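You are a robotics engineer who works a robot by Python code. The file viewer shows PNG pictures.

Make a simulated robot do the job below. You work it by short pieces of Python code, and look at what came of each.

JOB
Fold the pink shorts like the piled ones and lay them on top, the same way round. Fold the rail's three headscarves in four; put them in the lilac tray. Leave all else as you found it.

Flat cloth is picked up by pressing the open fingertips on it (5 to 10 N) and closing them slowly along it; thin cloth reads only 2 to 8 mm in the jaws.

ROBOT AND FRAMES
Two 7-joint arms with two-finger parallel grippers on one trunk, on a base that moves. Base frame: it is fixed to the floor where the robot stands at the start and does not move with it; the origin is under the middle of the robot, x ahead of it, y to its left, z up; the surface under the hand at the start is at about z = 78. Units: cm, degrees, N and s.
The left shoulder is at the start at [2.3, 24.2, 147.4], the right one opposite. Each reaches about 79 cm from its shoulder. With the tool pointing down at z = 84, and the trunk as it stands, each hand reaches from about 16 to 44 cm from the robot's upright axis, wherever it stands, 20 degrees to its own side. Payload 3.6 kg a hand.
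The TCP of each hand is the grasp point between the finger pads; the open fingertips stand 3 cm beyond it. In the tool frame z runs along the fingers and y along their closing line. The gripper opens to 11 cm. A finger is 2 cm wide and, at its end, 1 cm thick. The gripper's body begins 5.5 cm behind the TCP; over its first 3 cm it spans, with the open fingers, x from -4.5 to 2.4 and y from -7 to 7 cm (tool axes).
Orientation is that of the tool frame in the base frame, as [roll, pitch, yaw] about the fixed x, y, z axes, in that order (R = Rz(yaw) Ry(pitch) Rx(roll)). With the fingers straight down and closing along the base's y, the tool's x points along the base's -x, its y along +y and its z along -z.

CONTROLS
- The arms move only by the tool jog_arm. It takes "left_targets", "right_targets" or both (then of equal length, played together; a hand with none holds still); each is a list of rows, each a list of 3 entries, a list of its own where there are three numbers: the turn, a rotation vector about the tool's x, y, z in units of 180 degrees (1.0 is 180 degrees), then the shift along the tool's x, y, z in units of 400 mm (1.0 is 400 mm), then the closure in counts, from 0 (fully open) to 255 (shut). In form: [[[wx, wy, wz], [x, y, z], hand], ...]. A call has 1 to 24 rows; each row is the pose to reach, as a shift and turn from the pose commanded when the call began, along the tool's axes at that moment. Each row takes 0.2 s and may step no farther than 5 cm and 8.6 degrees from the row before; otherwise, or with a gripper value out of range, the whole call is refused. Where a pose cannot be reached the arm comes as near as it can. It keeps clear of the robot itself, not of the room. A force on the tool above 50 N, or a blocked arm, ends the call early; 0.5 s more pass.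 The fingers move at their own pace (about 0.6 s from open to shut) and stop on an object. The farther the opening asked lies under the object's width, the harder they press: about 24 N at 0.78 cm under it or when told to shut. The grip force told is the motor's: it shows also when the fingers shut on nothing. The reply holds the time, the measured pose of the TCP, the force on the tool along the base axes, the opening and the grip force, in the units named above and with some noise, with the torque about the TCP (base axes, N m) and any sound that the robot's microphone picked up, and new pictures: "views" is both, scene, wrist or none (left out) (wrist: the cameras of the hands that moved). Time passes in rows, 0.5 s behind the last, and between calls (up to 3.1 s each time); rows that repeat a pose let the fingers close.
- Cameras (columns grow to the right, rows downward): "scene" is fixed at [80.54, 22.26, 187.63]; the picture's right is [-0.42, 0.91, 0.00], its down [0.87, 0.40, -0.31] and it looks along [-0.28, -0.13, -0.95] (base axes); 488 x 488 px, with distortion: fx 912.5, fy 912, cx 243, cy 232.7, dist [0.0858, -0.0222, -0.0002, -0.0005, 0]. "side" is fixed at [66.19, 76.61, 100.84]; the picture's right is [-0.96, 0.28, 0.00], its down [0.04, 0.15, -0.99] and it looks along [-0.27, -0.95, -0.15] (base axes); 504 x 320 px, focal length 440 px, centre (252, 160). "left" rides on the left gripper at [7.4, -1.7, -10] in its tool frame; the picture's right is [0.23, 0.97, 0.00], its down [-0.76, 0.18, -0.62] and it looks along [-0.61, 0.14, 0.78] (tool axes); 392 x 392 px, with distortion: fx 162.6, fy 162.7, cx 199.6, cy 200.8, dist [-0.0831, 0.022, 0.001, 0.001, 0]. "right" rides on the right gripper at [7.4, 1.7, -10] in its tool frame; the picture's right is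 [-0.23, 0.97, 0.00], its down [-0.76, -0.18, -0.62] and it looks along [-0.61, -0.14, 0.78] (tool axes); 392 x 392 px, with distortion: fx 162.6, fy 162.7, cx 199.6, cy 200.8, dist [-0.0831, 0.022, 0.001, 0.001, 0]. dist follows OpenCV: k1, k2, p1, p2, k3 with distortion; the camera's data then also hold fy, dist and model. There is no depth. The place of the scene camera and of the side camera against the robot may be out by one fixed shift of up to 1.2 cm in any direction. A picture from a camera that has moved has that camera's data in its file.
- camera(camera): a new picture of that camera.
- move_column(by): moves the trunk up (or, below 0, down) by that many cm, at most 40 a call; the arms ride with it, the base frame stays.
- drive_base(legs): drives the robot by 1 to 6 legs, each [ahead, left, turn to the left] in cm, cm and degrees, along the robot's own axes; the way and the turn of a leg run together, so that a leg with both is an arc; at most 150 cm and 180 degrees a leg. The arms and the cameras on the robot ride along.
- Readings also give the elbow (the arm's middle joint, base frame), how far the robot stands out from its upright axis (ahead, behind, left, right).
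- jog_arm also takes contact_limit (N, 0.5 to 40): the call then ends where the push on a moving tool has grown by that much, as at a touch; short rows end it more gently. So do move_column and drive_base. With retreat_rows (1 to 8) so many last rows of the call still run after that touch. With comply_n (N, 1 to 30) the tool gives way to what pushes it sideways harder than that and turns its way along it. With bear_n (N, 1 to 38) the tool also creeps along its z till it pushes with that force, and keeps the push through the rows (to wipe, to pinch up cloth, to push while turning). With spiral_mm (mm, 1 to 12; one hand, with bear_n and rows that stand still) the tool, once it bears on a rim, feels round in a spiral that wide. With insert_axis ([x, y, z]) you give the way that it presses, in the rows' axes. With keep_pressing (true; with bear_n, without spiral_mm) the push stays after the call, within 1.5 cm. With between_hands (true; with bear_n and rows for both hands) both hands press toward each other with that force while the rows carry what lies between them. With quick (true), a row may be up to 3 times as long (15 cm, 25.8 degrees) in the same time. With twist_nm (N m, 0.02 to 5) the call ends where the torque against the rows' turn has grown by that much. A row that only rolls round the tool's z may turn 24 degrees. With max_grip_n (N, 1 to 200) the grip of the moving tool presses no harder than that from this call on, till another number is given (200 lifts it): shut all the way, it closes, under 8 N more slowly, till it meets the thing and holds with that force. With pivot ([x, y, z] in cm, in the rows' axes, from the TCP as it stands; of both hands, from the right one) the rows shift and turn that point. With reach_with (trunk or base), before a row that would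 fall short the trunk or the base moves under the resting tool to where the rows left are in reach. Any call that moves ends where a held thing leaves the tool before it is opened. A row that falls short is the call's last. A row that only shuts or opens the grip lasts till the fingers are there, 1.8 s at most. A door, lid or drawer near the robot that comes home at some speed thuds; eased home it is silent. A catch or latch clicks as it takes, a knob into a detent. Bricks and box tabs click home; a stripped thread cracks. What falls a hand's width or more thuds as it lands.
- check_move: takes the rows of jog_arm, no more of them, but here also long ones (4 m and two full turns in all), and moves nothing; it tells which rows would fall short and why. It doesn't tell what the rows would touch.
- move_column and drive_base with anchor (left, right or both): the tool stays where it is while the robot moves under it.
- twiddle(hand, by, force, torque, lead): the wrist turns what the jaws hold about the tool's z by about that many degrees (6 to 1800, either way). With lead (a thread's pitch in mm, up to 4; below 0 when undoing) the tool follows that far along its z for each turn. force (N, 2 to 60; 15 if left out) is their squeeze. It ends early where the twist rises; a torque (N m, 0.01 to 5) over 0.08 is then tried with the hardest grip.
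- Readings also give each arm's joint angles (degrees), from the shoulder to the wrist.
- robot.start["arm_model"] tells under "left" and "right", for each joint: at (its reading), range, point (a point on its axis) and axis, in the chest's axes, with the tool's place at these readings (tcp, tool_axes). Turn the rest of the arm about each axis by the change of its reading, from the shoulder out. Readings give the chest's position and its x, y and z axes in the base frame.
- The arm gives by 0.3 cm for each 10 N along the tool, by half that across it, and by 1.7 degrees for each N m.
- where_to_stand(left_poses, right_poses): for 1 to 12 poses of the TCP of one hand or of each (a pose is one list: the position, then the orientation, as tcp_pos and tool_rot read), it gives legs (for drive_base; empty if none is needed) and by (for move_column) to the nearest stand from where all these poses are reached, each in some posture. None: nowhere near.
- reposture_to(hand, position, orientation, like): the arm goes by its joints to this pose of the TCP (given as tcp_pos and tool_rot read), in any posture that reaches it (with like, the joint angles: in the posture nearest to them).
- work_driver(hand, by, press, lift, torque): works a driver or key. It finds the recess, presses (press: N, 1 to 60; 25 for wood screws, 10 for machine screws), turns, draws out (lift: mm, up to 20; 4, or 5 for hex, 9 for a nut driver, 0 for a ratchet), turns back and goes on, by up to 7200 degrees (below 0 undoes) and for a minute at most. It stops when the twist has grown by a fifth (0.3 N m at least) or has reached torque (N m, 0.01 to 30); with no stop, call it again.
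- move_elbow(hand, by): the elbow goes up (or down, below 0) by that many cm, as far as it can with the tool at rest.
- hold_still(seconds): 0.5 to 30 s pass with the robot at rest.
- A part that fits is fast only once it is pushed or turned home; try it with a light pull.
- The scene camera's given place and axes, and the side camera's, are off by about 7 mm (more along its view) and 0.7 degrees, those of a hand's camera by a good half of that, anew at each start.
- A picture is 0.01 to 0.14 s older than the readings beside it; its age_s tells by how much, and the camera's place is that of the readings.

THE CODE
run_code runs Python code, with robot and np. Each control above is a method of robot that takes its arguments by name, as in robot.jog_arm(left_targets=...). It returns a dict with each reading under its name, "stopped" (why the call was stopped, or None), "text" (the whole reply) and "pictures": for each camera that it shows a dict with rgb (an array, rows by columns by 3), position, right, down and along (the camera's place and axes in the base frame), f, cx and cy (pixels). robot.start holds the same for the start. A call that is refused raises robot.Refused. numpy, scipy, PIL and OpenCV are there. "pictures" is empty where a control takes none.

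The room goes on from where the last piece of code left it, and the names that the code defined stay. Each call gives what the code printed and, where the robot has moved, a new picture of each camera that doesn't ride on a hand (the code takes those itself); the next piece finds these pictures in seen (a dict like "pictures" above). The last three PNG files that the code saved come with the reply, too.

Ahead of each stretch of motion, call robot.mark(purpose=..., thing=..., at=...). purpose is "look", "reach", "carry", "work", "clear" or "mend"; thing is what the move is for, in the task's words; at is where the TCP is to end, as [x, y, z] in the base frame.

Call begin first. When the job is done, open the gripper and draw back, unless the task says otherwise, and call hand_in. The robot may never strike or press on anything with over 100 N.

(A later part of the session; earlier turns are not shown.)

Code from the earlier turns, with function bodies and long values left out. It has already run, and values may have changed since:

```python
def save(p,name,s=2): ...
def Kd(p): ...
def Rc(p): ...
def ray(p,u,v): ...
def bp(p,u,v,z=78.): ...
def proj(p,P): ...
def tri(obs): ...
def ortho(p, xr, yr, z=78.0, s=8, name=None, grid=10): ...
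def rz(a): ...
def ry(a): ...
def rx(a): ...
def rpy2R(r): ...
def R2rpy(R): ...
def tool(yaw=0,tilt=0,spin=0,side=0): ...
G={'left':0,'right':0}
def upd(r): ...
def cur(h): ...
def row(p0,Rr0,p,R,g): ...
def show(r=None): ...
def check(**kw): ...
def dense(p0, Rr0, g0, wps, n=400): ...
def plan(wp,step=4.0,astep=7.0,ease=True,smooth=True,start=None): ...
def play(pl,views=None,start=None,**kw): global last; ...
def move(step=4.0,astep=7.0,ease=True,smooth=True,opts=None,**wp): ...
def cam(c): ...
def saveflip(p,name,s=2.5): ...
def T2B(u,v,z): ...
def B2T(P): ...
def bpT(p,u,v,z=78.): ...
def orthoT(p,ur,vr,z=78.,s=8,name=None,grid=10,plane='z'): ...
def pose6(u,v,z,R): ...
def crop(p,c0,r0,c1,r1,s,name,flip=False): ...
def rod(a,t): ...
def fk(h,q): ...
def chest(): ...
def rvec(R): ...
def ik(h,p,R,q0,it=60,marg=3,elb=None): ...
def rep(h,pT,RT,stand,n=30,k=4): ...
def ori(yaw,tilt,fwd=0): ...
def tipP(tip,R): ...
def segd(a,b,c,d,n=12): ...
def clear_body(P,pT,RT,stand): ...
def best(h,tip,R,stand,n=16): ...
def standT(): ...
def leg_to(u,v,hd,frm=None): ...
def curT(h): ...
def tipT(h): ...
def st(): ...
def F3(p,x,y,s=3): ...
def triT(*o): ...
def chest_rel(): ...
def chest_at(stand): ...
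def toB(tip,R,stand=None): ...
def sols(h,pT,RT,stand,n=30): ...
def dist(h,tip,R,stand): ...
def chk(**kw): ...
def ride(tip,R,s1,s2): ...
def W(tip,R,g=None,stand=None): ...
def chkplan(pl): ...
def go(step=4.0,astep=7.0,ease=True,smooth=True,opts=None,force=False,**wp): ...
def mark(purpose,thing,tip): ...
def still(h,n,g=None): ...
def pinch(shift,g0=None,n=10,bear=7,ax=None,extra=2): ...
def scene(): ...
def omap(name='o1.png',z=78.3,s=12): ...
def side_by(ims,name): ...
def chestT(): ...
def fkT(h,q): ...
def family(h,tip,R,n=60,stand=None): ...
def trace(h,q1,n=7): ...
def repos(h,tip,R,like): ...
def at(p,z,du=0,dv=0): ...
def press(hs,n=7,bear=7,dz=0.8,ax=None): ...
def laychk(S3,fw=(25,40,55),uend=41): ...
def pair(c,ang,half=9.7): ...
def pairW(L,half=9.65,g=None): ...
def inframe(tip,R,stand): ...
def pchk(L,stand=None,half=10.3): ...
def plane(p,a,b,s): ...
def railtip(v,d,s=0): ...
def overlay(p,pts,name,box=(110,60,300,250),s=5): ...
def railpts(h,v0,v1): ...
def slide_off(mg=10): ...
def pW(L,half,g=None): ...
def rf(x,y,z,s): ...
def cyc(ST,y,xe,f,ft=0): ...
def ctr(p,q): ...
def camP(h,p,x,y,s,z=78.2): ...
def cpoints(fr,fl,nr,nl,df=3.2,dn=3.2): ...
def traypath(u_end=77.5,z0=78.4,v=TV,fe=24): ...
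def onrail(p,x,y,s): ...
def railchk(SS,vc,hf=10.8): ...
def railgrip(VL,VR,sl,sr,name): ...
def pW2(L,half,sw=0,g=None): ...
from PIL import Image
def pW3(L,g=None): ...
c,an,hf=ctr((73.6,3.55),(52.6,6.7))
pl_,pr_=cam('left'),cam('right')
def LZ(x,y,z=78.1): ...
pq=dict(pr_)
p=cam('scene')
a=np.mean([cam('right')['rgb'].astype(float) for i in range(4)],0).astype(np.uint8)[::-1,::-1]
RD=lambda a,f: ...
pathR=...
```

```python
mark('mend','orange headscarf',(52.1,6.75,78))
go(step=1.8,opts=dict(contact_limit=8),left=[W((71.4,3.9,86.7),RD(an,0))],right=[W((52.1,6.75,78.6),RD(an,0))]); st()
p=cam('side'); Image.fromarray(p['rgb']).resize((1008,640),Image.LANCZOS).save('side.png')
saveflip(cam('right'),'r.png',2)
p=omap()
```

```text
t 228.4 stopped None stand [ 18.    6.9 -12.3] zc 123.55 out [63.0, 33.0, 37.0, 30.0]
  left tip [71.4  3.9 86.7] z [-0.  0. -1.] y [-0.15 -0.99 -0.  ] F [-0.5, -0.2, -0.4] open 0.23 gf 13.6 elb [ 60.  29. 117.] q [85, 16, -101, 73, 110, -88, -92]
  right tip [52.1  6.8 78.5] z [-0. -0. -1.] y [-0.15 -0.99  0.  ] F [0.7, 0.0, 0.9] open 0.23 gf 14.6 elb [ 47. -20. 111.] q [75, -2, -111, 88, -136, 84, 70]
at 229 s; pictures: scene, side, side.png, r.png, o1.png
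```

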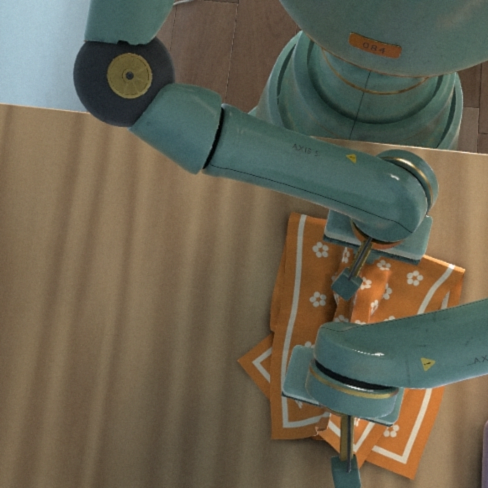

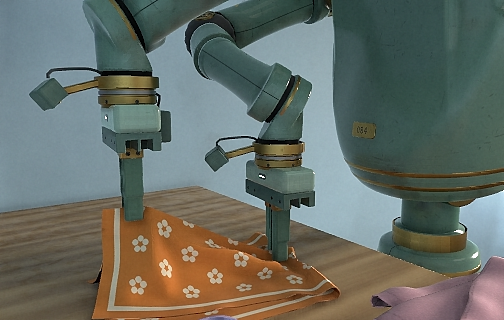

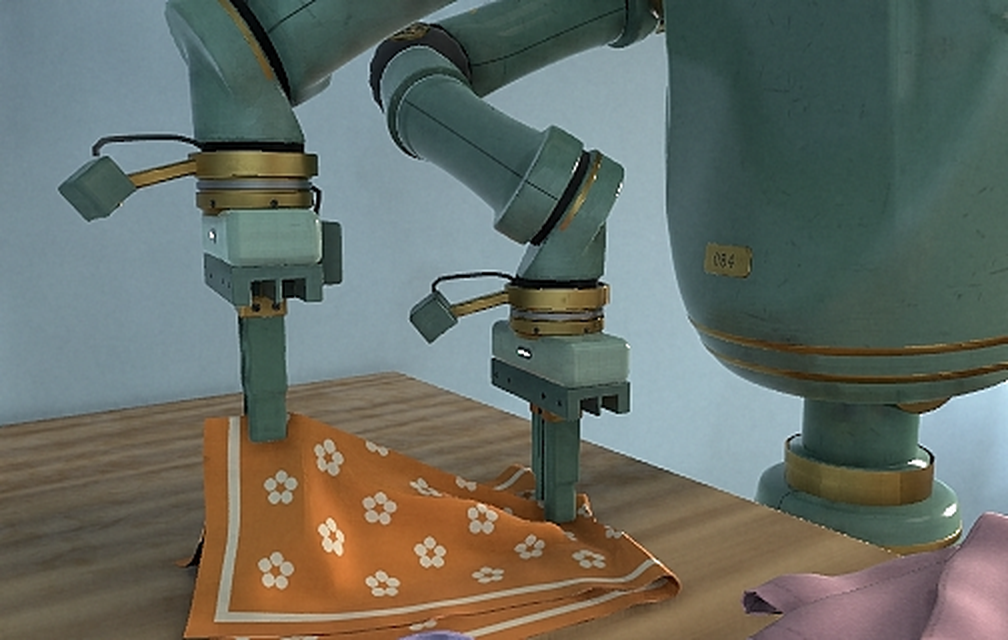

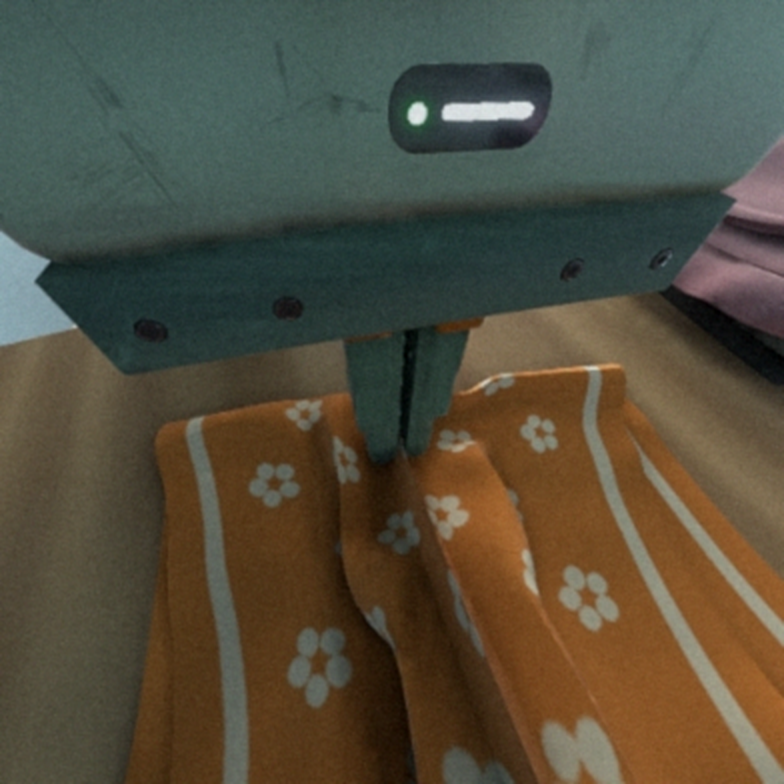

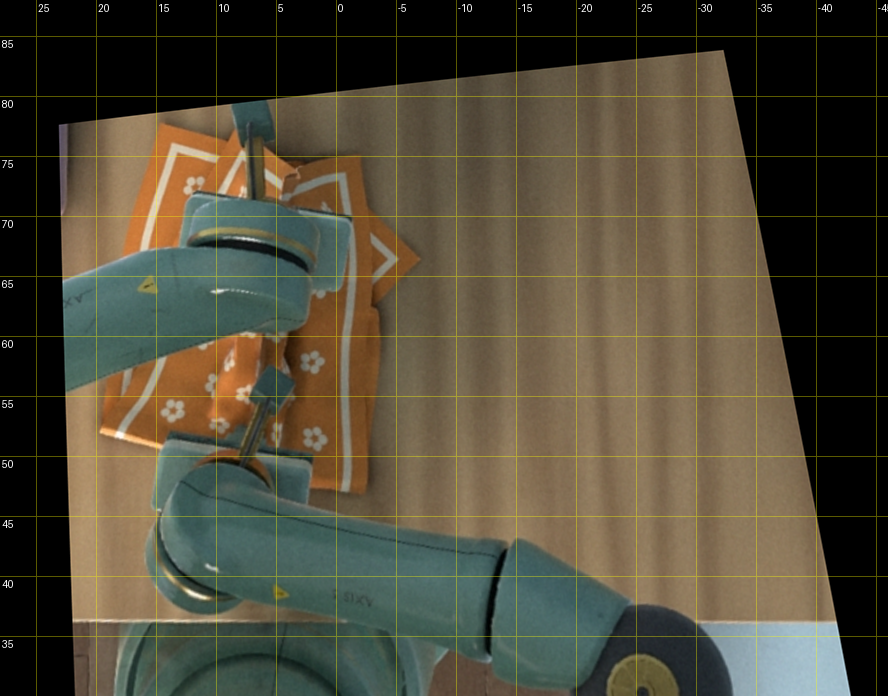

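```python
def spread(hs,g1,n=9,bear=2.5,dz=0.3):
    a={}
    for h_ in hs:
        g=G[h_]; R=curT(h_)[1]; d=[float(x) for x in R.T@np.array([0,0,-1.])*dz/40]
        rows=[[[0,0,0],d,g]]*2+[[[0,0,0],d,int(round(g+(g1-g)*(i+1)/n))] for i in range(n)]; a[h_+'_targets']=rows; G[h_]=g1
    return upd(robot.jog_arm(**a,bear_n=bear))
spread(['right'],60); st()
p=cam('side'); Image.fromarray(p['rgb']).resize((1008,640),Image.LANCZOS).save('side.png')
saveflip(cam('right'),'r.png',2)
p=omap()
```

```text
t 233.1 stopped None stand [ 18.    6.9 -12.3] zc 123.55 out [63.0, 33.0, 37.0, 30.0]
  left tip [71.4  3.8 86.7] z [-0.  0. -1.] y [-0.14 -0.99 -0.  ] F [0.0, -0.1, -0.2] open 0.23 gf 13.6 elb [ 60.  29. 117.] q [85, 16, -101, 73, 110, -88, -92]
  right tip [52.1  6.7 78.1] z [ 0.   -0.01 -1.  ] y [-0.15 -0.99  0.01] F [0.3, 0.9, 2.6] open 8.42 gf 0.1 elb [ 47. -20. 111.] q [74, -2, -111, 88, -137, 84, 70]
at 233 s; pictures: scene, side, side.png, r.png, o1.png
```

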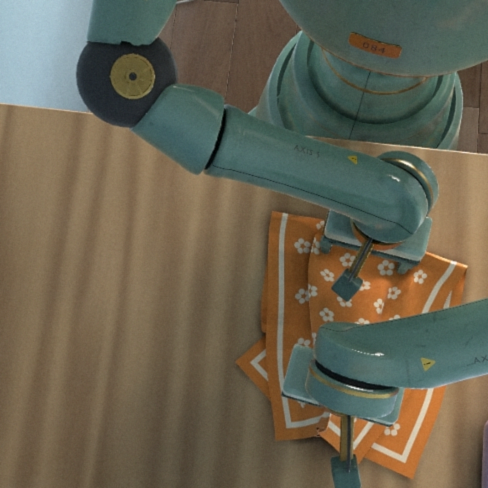

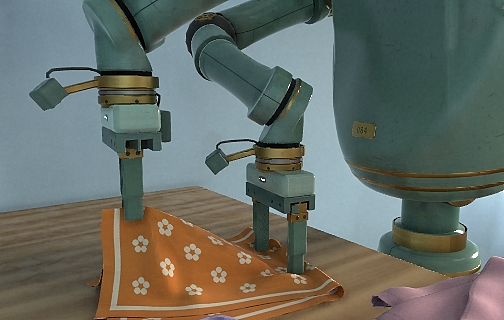

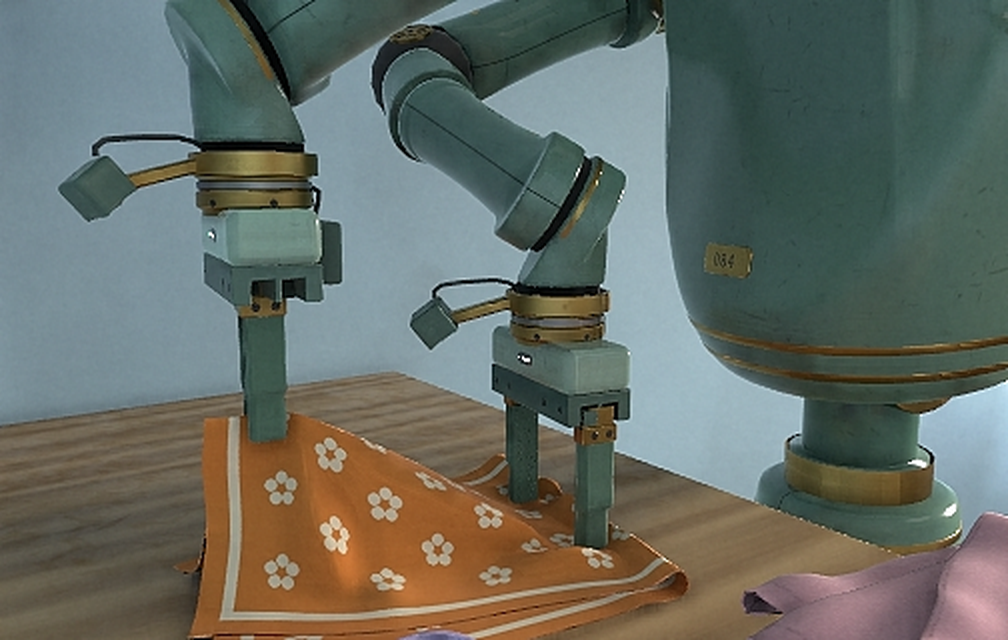

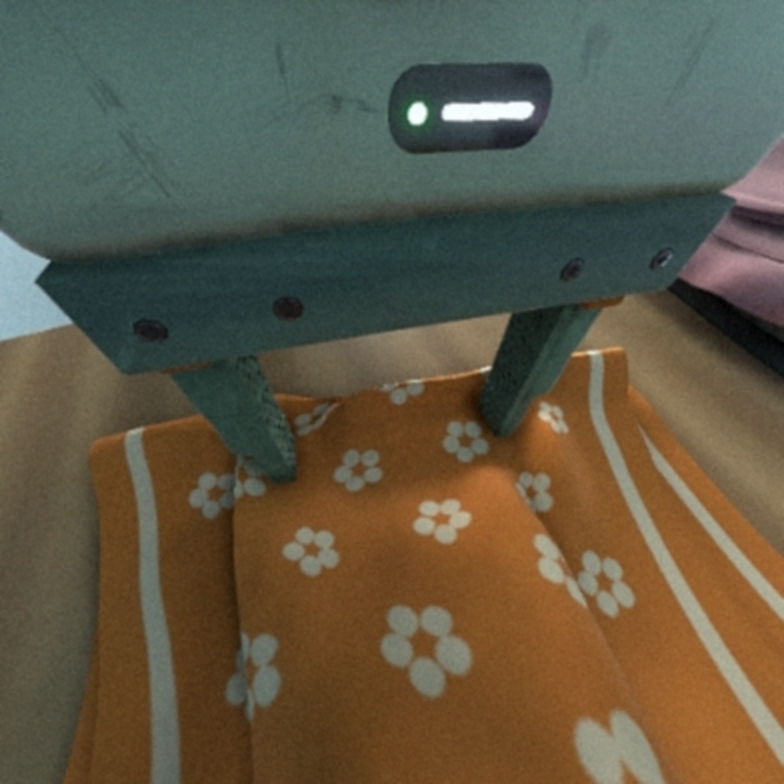

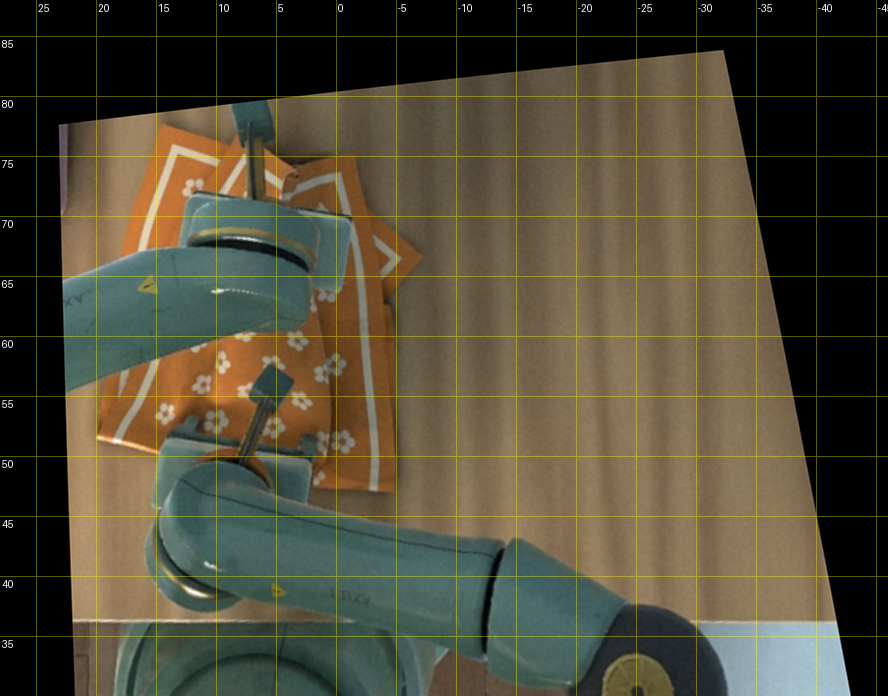

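```python
mark('mend','orange headscarf',(67.2,-5.6,78.2))
go(step=3,right=[W((52.3,6.0,82.5),RD(an,0),70),W((56,-3.5,84),RD(-105,-13),160),W((64,-6.5,83),RD(-114,-24),245),W((67.0,-5.8,80.3),RD(-118,-25),250)]); st()
pr_=cam('right'); saveflip(pr_,'r.png',2.5)
saveflip(cam('left'),'l.png',2.5)
p=omap()
```

```text
t 235.8 stopped None stand [ 18.    6.9 -12.3] zc 123.55 out [63.0, 33.0, 37.0, 41.0]
  left tip [71.4  3.8 86.7] z [-0.  0. -1.] y [-0.15 -0.99 -0.  ] F [0.0, 0.2, 0.1] open 0.23 gf 13.1 elb [ 60.  29. 117.] q [86, 16, -101, 73, 110, -88, -92]
  right tip [67.  -5.8 80.2] z [ 0.2   0.38 -0.9 ] y [-0.42 -0.8  -0.43] F [0.0, 0.4, -0.1] open 1.34 gf 0.1 elb [ 42. -33. 109.] q [68, 24, -91, 80, -122, 58, 57]
at 236 s; pictures: scene, side, r.png, l.png, o1.png
```

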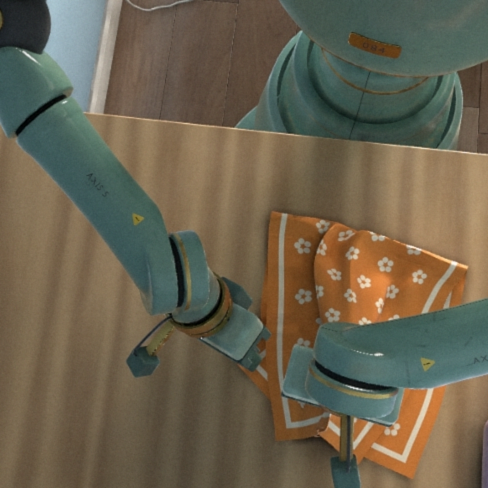

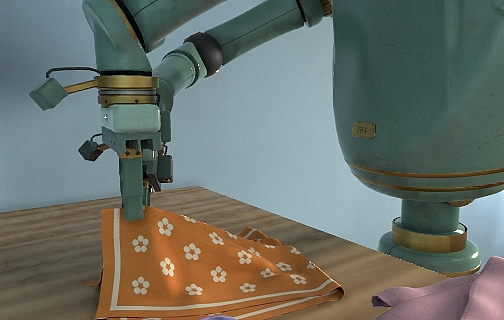

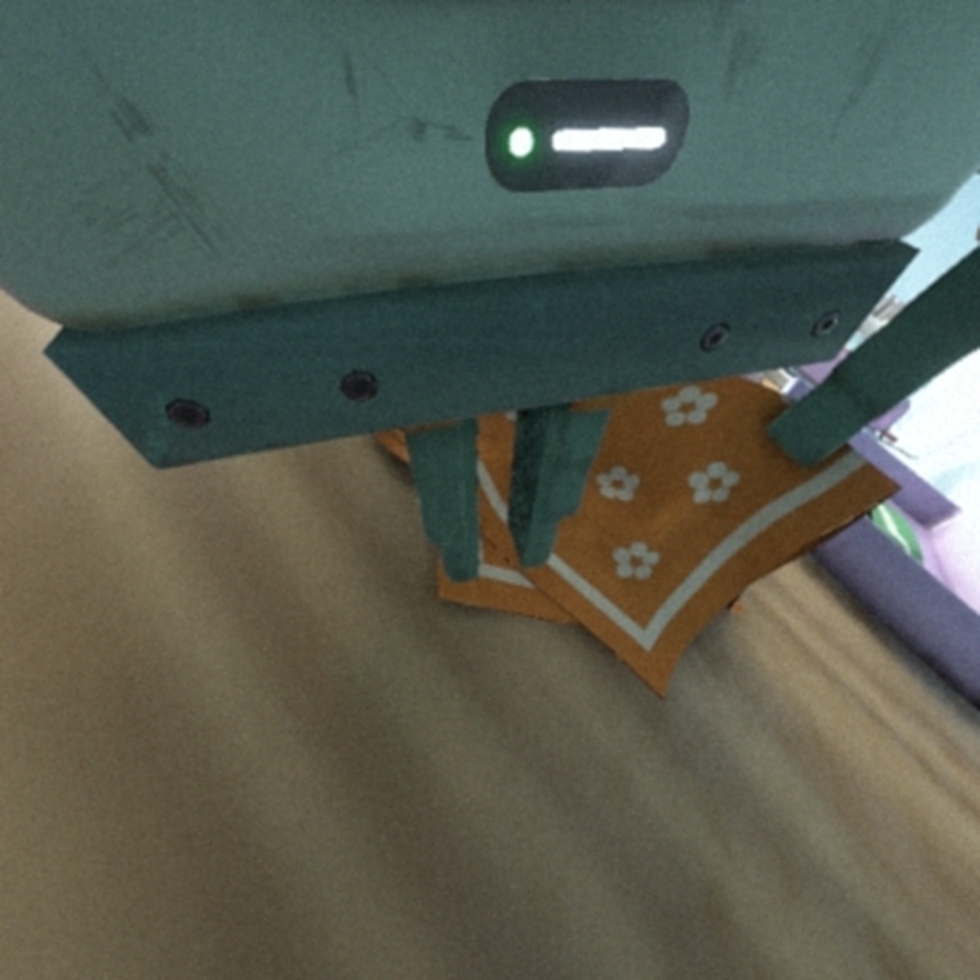

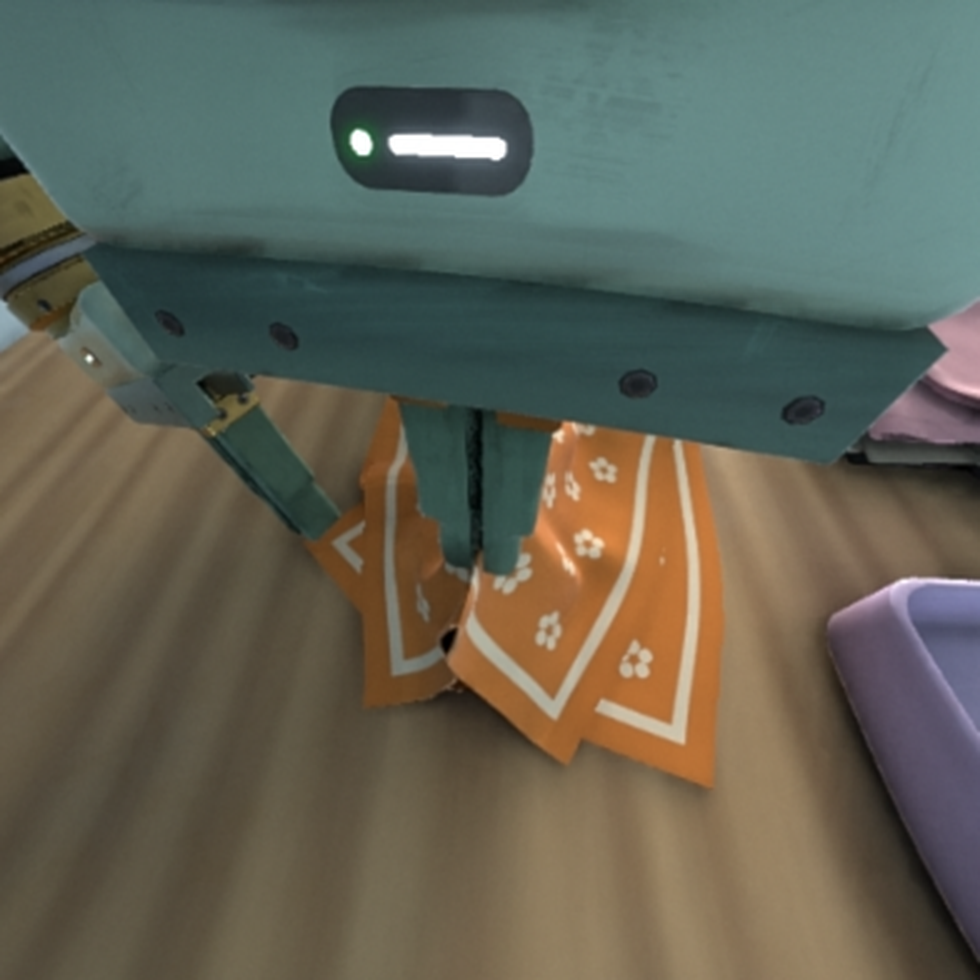

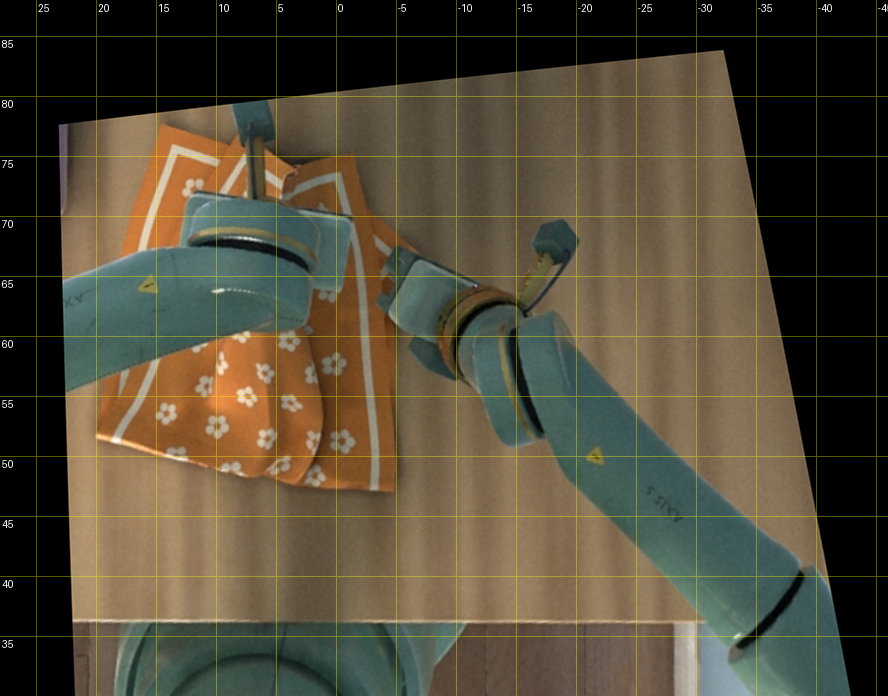

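```python
cr=camP('right',pr_,440,597,2.5,78.0); print(cr, camP('right',pr_,575,622,2.5,78.0), camP('right',pr_,478,568,2.5,78.0))
R_=RD(-118,-25); y_=R_[:,1]
tgt=np.array([cr[0]+0.1,cr[1]+1.9,78.3])-0.9*y_; print(tgt)
go(step=1.2,opts=dict(contact_limit=2.5),right=[W((tgt[0],tgt[1],78.7),R_,255)]); st()
pr_=cam('right'); saveflip(pr_,'r.png',2.5)
saveflip(cam('left'),'l.png',2.5)
```

```text
[67.14408458 -7.61345272 77.72180345] [71.12193959 -3.04706522 77.72180345] [66.96912744 -5.35205662 77.72180345]
[67.62702174 -4.99325267 78.68035644]
t 237.3 stopped None stand [ 18.    6.9 -12.3] zc 123.55 out [63.0, 33.0, 37.0, 39.0]
  left tip [71.4  3.8 86.7] z [-0.  0. -1.] y [-0.15 -0.99 -0.  ] F [0.1, 0.1, 0.3] open 0.23 gf 13.2 elb [ 60.  29. 117.] q [85, 16, -101, 73, 110, -88, -92]
  right tip [67.6 -4.9 78.7] z [ 0.2   0.37 -0.91] y [-0.43 -0.8  -0.42] F [0.1, 0.4, -0.3] open 0.0 gf 18.8 elb [ 43. -31. 108.] q [67, 20, -91, 75, -121, 57, 56]
at 237 s; pictures: scene, side, r.png, l.png
```

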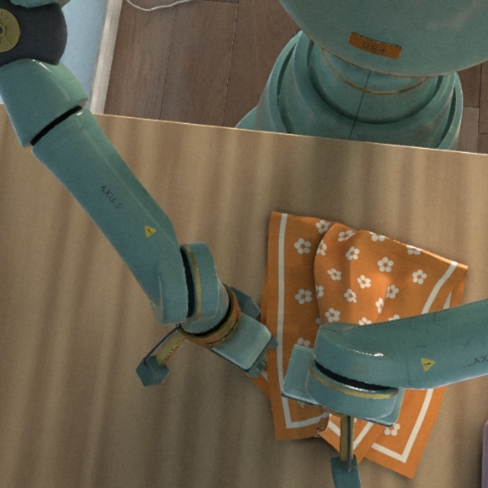

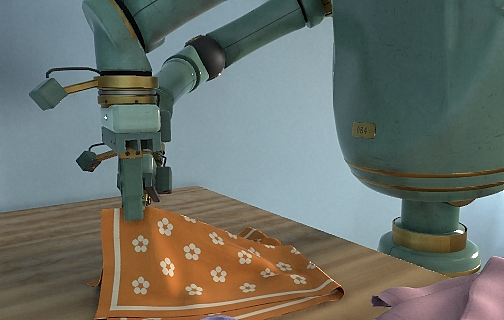

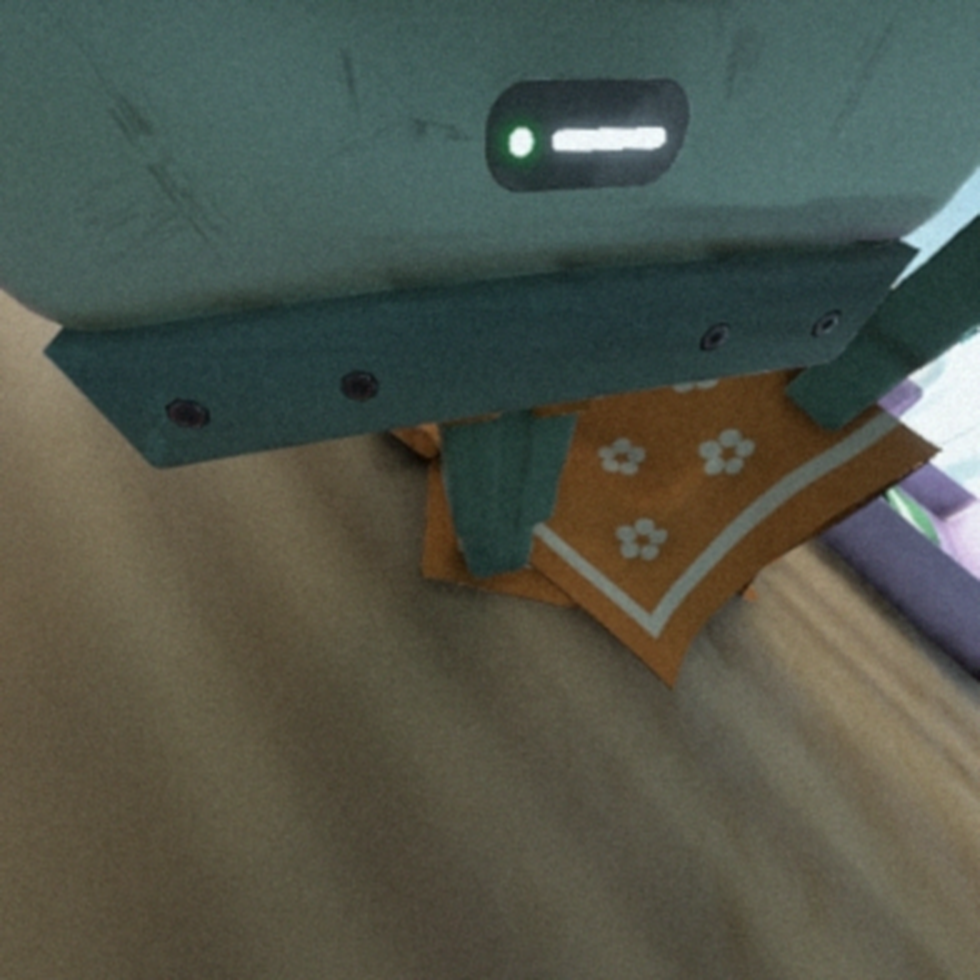

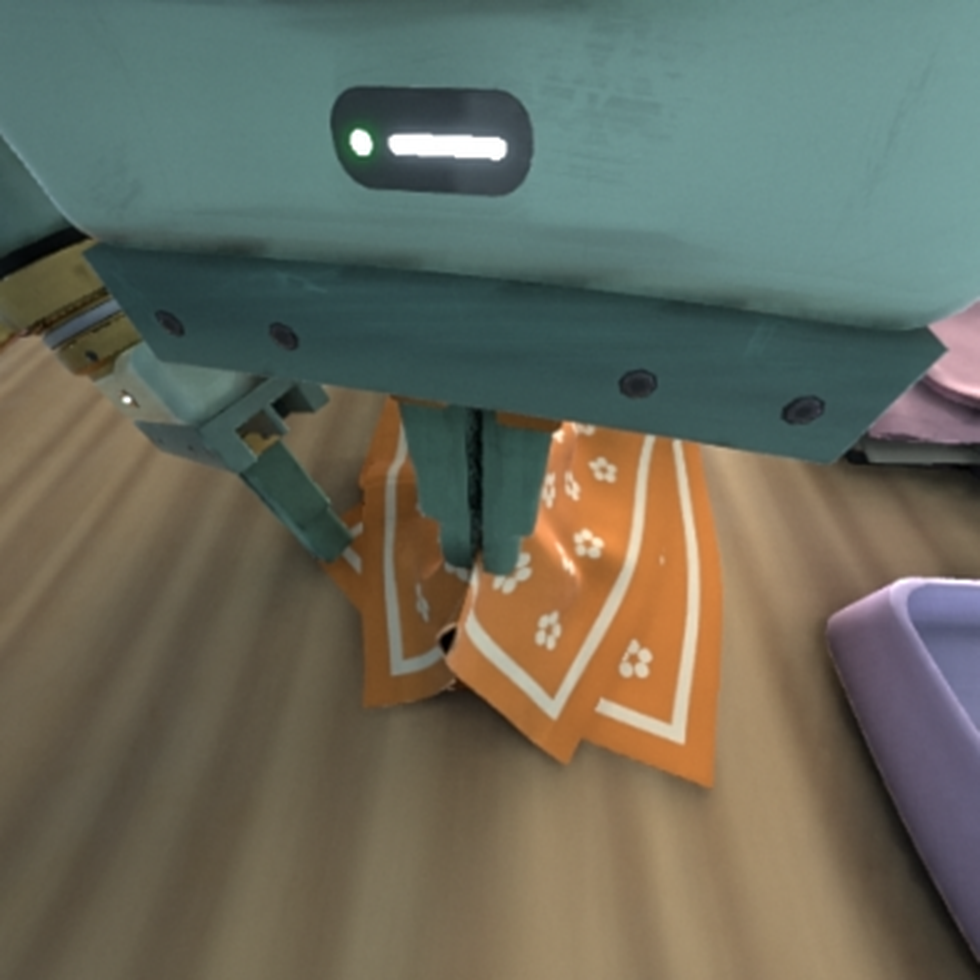

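```python
axd=[float(x) for x in curT('right')[1].T@np.array([0,0,-1.])]
press(['right'],n=4,bear=3,dz=0.45,ax=axd); st()
z0=tipT('right')[2]
axd=[float(x) for x in curT('right')[1].T@np.array([0,0,-1.])]
go(step=0.9,astep=4,opts=dict(bear_n=3,insert_axis=axd),right=[W((69.9,-7.5,z0),RD(-104,-25)),W((72.7,-9.4,z0),RD(-90,-25))]); st()
pr_=cam('right'); saveflip(pr_,'r.png',2.5)
pl_=cam('left');saveflip(pl_,'l.png',2.5)
p=omap()
```

```text
t 238.3 stopped None stand [ 18.    6.9 -12.3] zc 123.55 out [63.0, 33.0, 37.0, 39.0]
  left tip [71.4  3.8 86.7] z [-0.  0. -1.] y [-0.14 -0.99 -0.  ] F [0.0, 0.2, 0.2] open 0.23 gf 12.6 elb [ 60.  29. 117.] q [85, 16, -101, 73, 110, -88, -92]
  right tip [67.6 -5.  78.3] z [ 0.2   0.37 -0.91] y [-0.42 -0.8  -0.42] F [0.9, 0.8, 2.9] open 0.0 gf 18.6 elb [ 43. -31. 108.] q [66, 20, -91, 75, -121, 56, 56]
t 240.8 stopped None stand [ 18.    6.9 -12.3] zc 123.55 out [69.0, 33.0, 37.0, 30.0]
  left tip [71.4  3.9 86.7] z [ 0.  0. -1.] y [-0.15 -0.99 -0.  ] F [0.2, 0.0, 0.2] open 0.23 gf 12.9 elb [ 60.  29. 117.] q [85, 16, -101, 73, 110, -88, -92]
  right tip [72.7 -9.3 78.3] z [-0.01  0.42 -0.91] y [-0.   -0.91 -0.42] F [-1.4, 0.2, 4.1] open 0.0 gf 19.0 elb [ 47. -22. 110.] q [71, 3, -89, 28, -96, 75, -18]
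at 241 s; pictures: scene, side, r.png, l.png, o1.png
```

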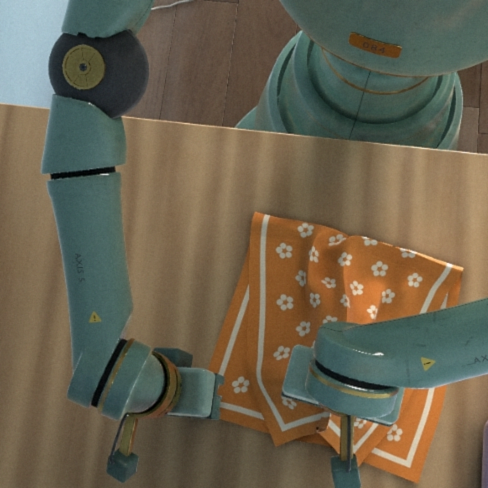

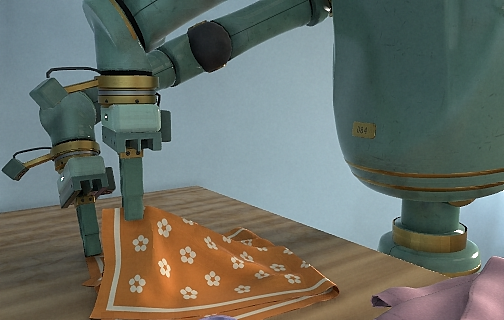

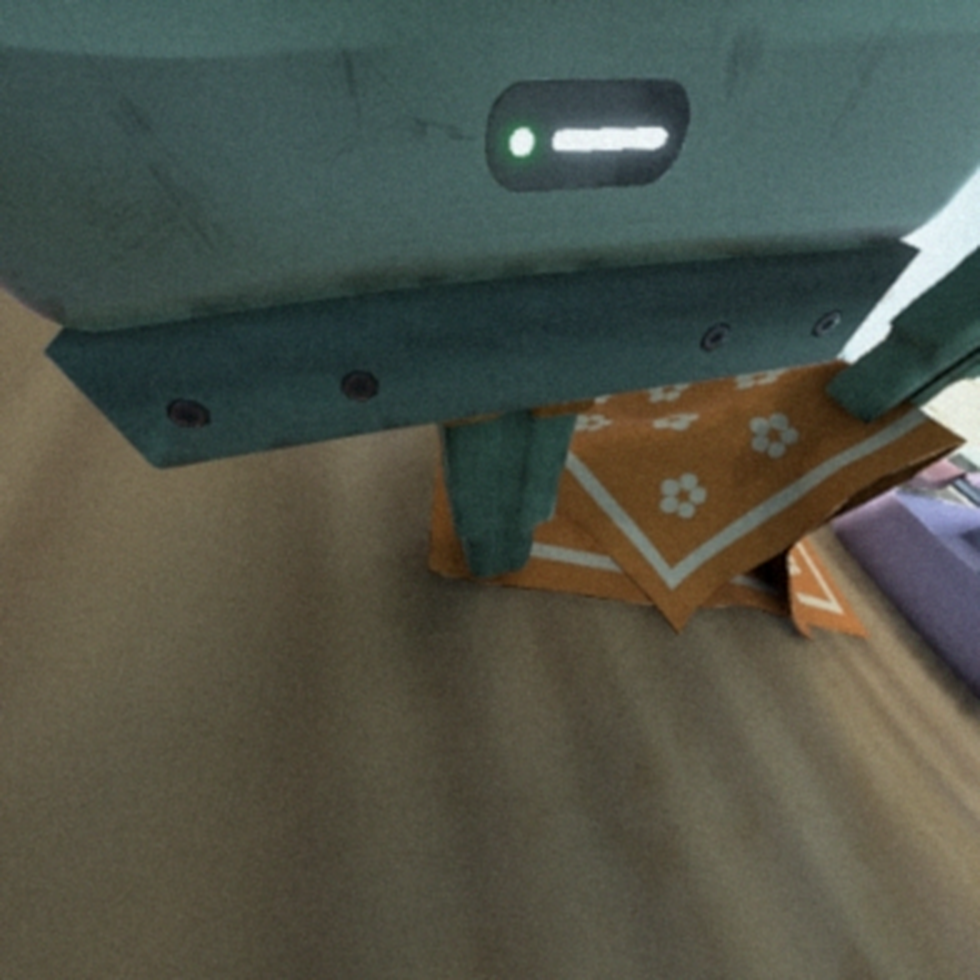

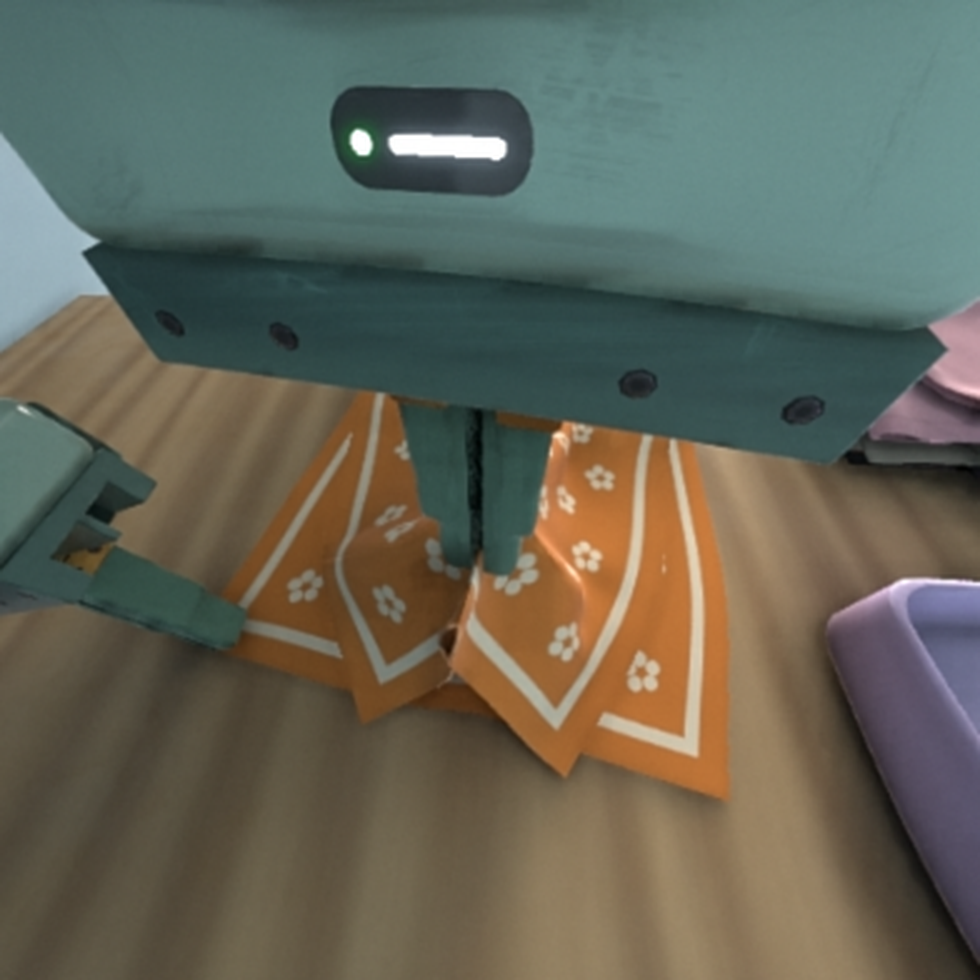

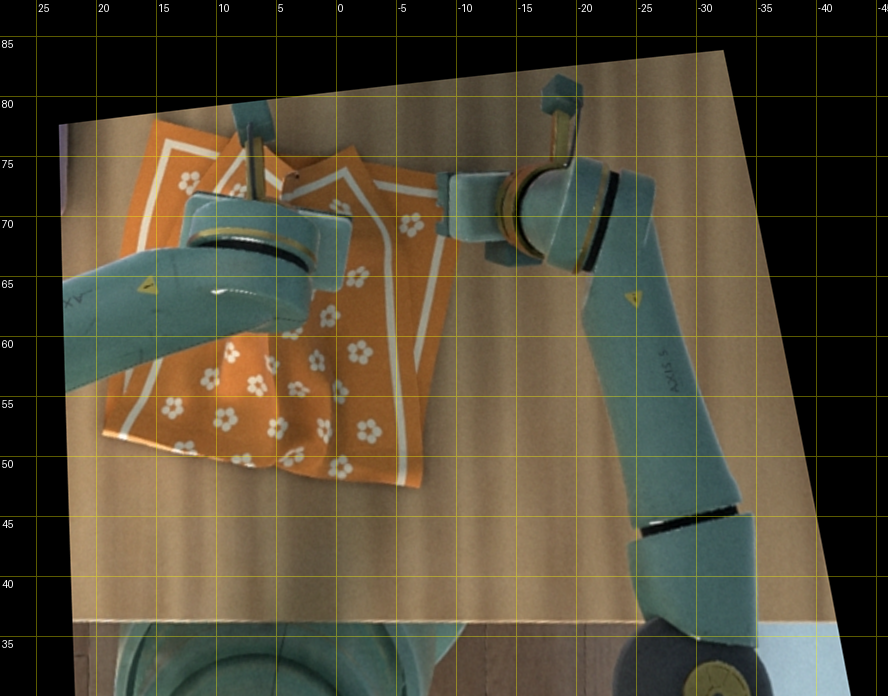

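```python
print('lower FL',camP('left',pl_,728,798,2.5,78.0),'hem mid',camP('left',pl_,455,712,2.5,78.0),'hemR',camP('left',pl_,260,665,2.5,78.0))
print('top FL',camP('left',pl_,566,776,2.5,78.1),'top FR',camP('left',pl_,365,722,2.5,78.1), camP('right',pr_,680,632,2.5,78.1))
mark('mend','orange headscarf',(73.2,2.7,82))
go(step=1.3,left=[W((72.7,3.2,85),RD(an,0)),W((73.3,2.7,81.5),RD(an,0))],right=[W((72.5,-9.6,80.5),RD(-90,-25)),W((71.5,-10,82),RD(-94,-27))]); st()
pr_=cam('right'); saveflip(pr_,'r.png',2.5)
pl_=cam('left');saveflip(pl_,'l.png',2.5)
p=omap()
```

```text
lower FL [78.50541531 15.20189763 78.        ] hem mid [75.86255562  2.86176868 78.        ] hemR [74.73781997 -7.37560961 78.        ]
top FL [78.07803362  8.06204306 78.1       ] top FR [76.70751749 -1.30398037 78.1       ] [76.61020767 -1.70408299 77.82897832]
t 242.5 stopped None stand [ 18.    6.9 -12.3] zc 123.55 out [67.0, 33.0, 33.0, 37.0]
  left tip [73.3  2.7 81.4] z [-0.  0. -1.] y [-0.15 -0.99 -0.  ] F [0.0, 0.1, 0.4] open 0.23 gf 13.3 elb [ 58.  25. 113.] q [79, 9, -100, 56, 106, -84, -102]
  right tip [ 71.5 -10.1  81.9] z [ 0.03  0.45 -0.89] y [-0.06 -0.89 -0.45] F [-0.4, 0.7, -0.8] open 0.0 gf 18.6 elb [ 45. -29. 111.] q [73, 16, -89, 52, -98, 71, 0]
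at 243 s; pictures: scene, side, r.png, l.png, o1.png
```

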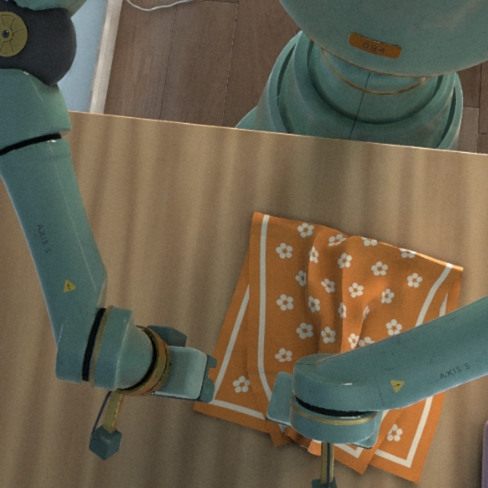

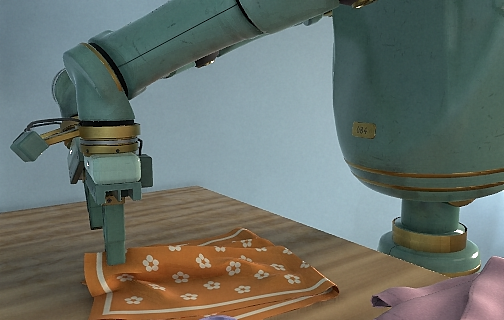

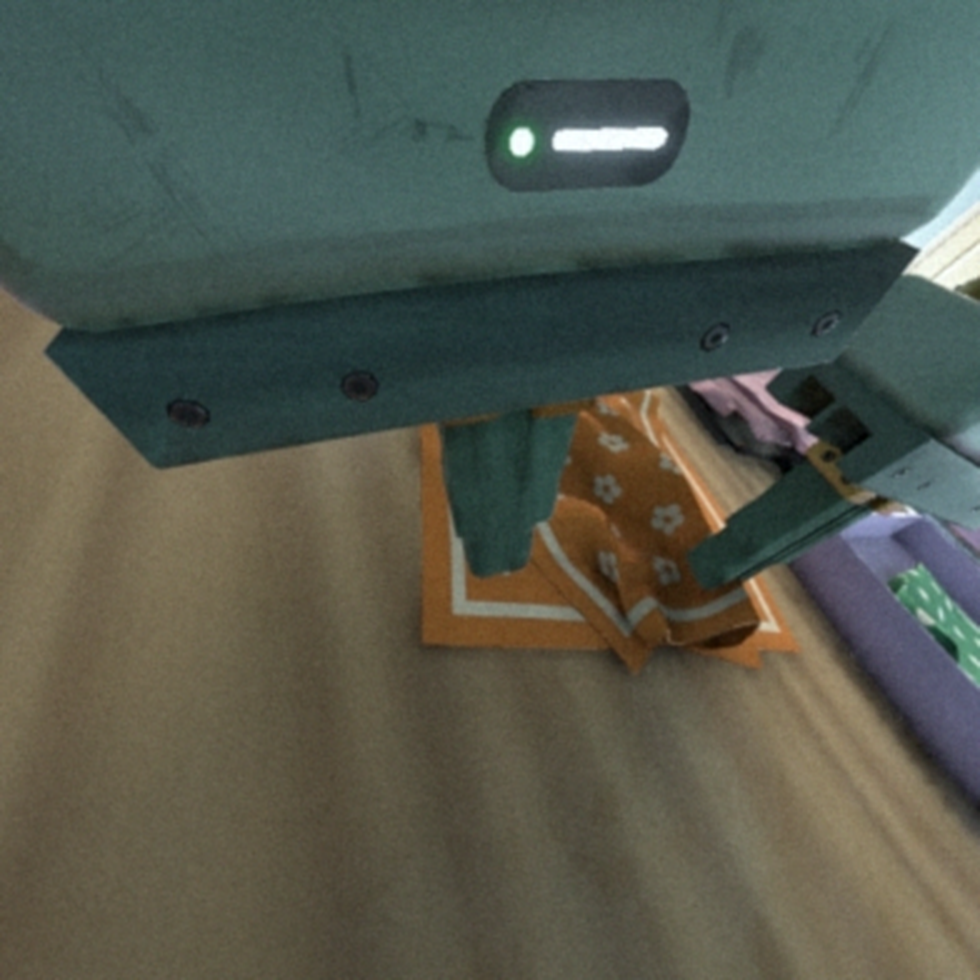

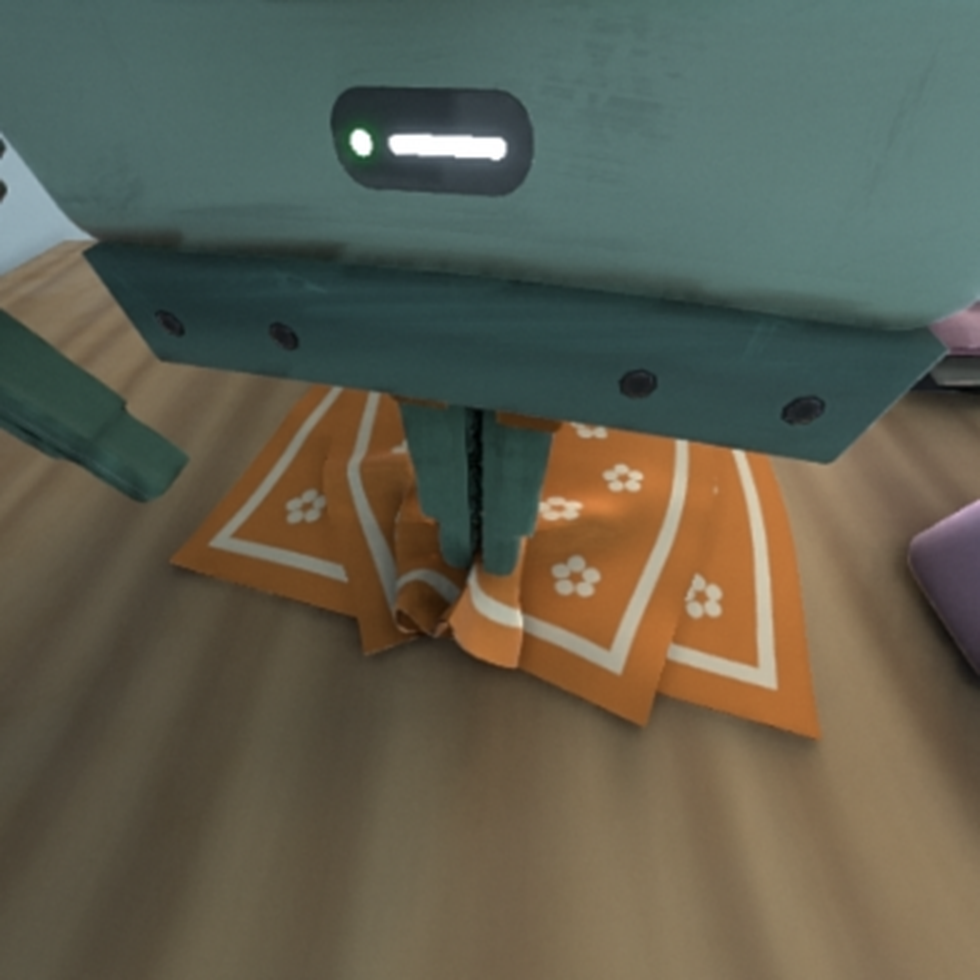

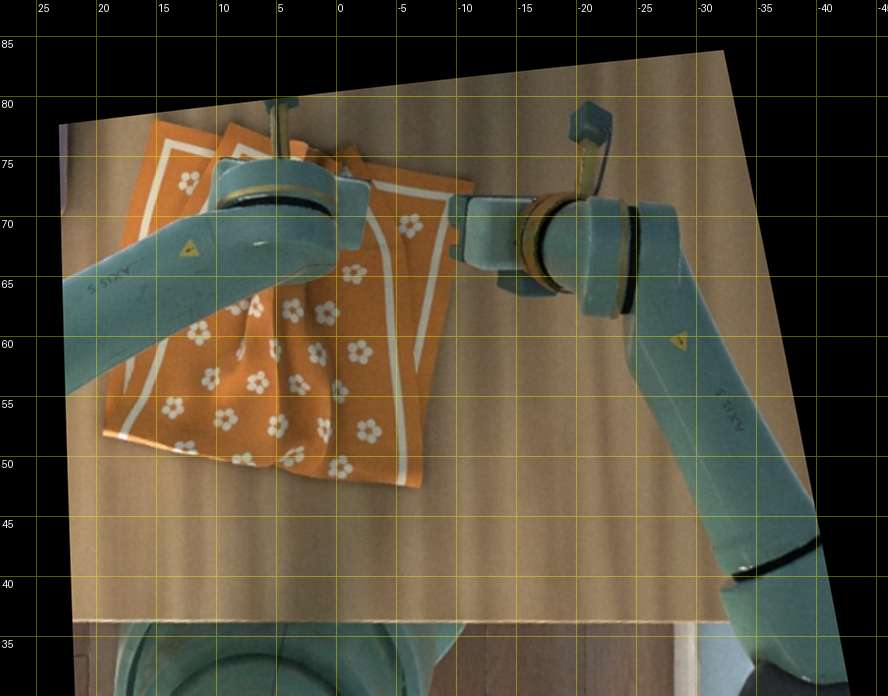

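```python
def LP(x,y,z=78.2): return camP('left',pl_,x,y,2.5,z)[:2].round(1)
print('lowFR',LP(170,562,78),'lowFL',LP(820,738,78))
print('topFR',LP(365,655),'side',LP(352,590),LP(325,470),'hem',LP(420,638),'whiteR',LP(395,612))
print('topFL',LP(645,727),'side',LP(690,590),'hem',LP(520,668),'white',LP(620,668))
print('R cam: topFR',camP('right',pr_,636,673,2.5,78.4).round(1),'lowFR',camP('right',pr_,422,643,2.5,78.3).round(1),'side',camP('right',pr_,570,597,2.5,78.4).round(1))
Lw=[W((73.3,2.7,81.6),RD(an,0),200),W((73.8,3.6,84.2),RD(-100,6),205),W((75.2,7.0,83.5),RD(-104,20),250),W((75.4,7.0,80.2),RD(-107,26),255)]
Rw_=[W((71.5,-10,82),RD(-94,-27)),W((72,-8.5,82.5),RD(-90,-27)),W((73.3,-3,82.5),RD(-82,-28)),W((73.6,-1.3,80.4),RD(-78,-28))]
print(chkplan(plan(dict(left=Lw,right=Rw_),2,7,True,True)))
print(chkplan(plan(dict(left=Lw+[W((75.4,7,78.5),RD(-107,26)),W((76,13,78.5),RD(-98,26))],right=Rw_+[W((73.6,-1.3,78.5),RD(-78,-28)),W((71.5,-9.5,78.5),RD(-100,-26))]),3,7,True,True)))
```

```text
lowFR [ 73.8 -11.8] lowFL [78.5 15.2]
topFR [76.9 -1.6] side [74.3 -2.9] [68.  -6.1] hem [76.   0.4] whiteR [75.1 -0.8]
topFL [78.5  8.8] side [73.2 11.5] hem [76.8  4.3] white [76.6  8.1]
R cam: topFR [76.6 -2.  78.1] lowFR [ 73.6 -12.1  78. ] side [72.5 -4.  78.1]
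right hand would fall short: row 6, 7, 8 (row 6: the arm is stretched; short by 0.3 cm and 1.0 degrees; the last pose is in reach with the trunk moved by -5.0 cm; with reach_with the robot looks for a place from which the rows are in reach)
right hand would fall short: row 5, 6, 7 (row 5: the arm is stretched; short by 2.1 cm and 3.0 degrees; another posture of the arm reaches the last pose; with reach_with the robot looks for a place from which the rows are in reach)
at 243 s; pictures: scene, side
```

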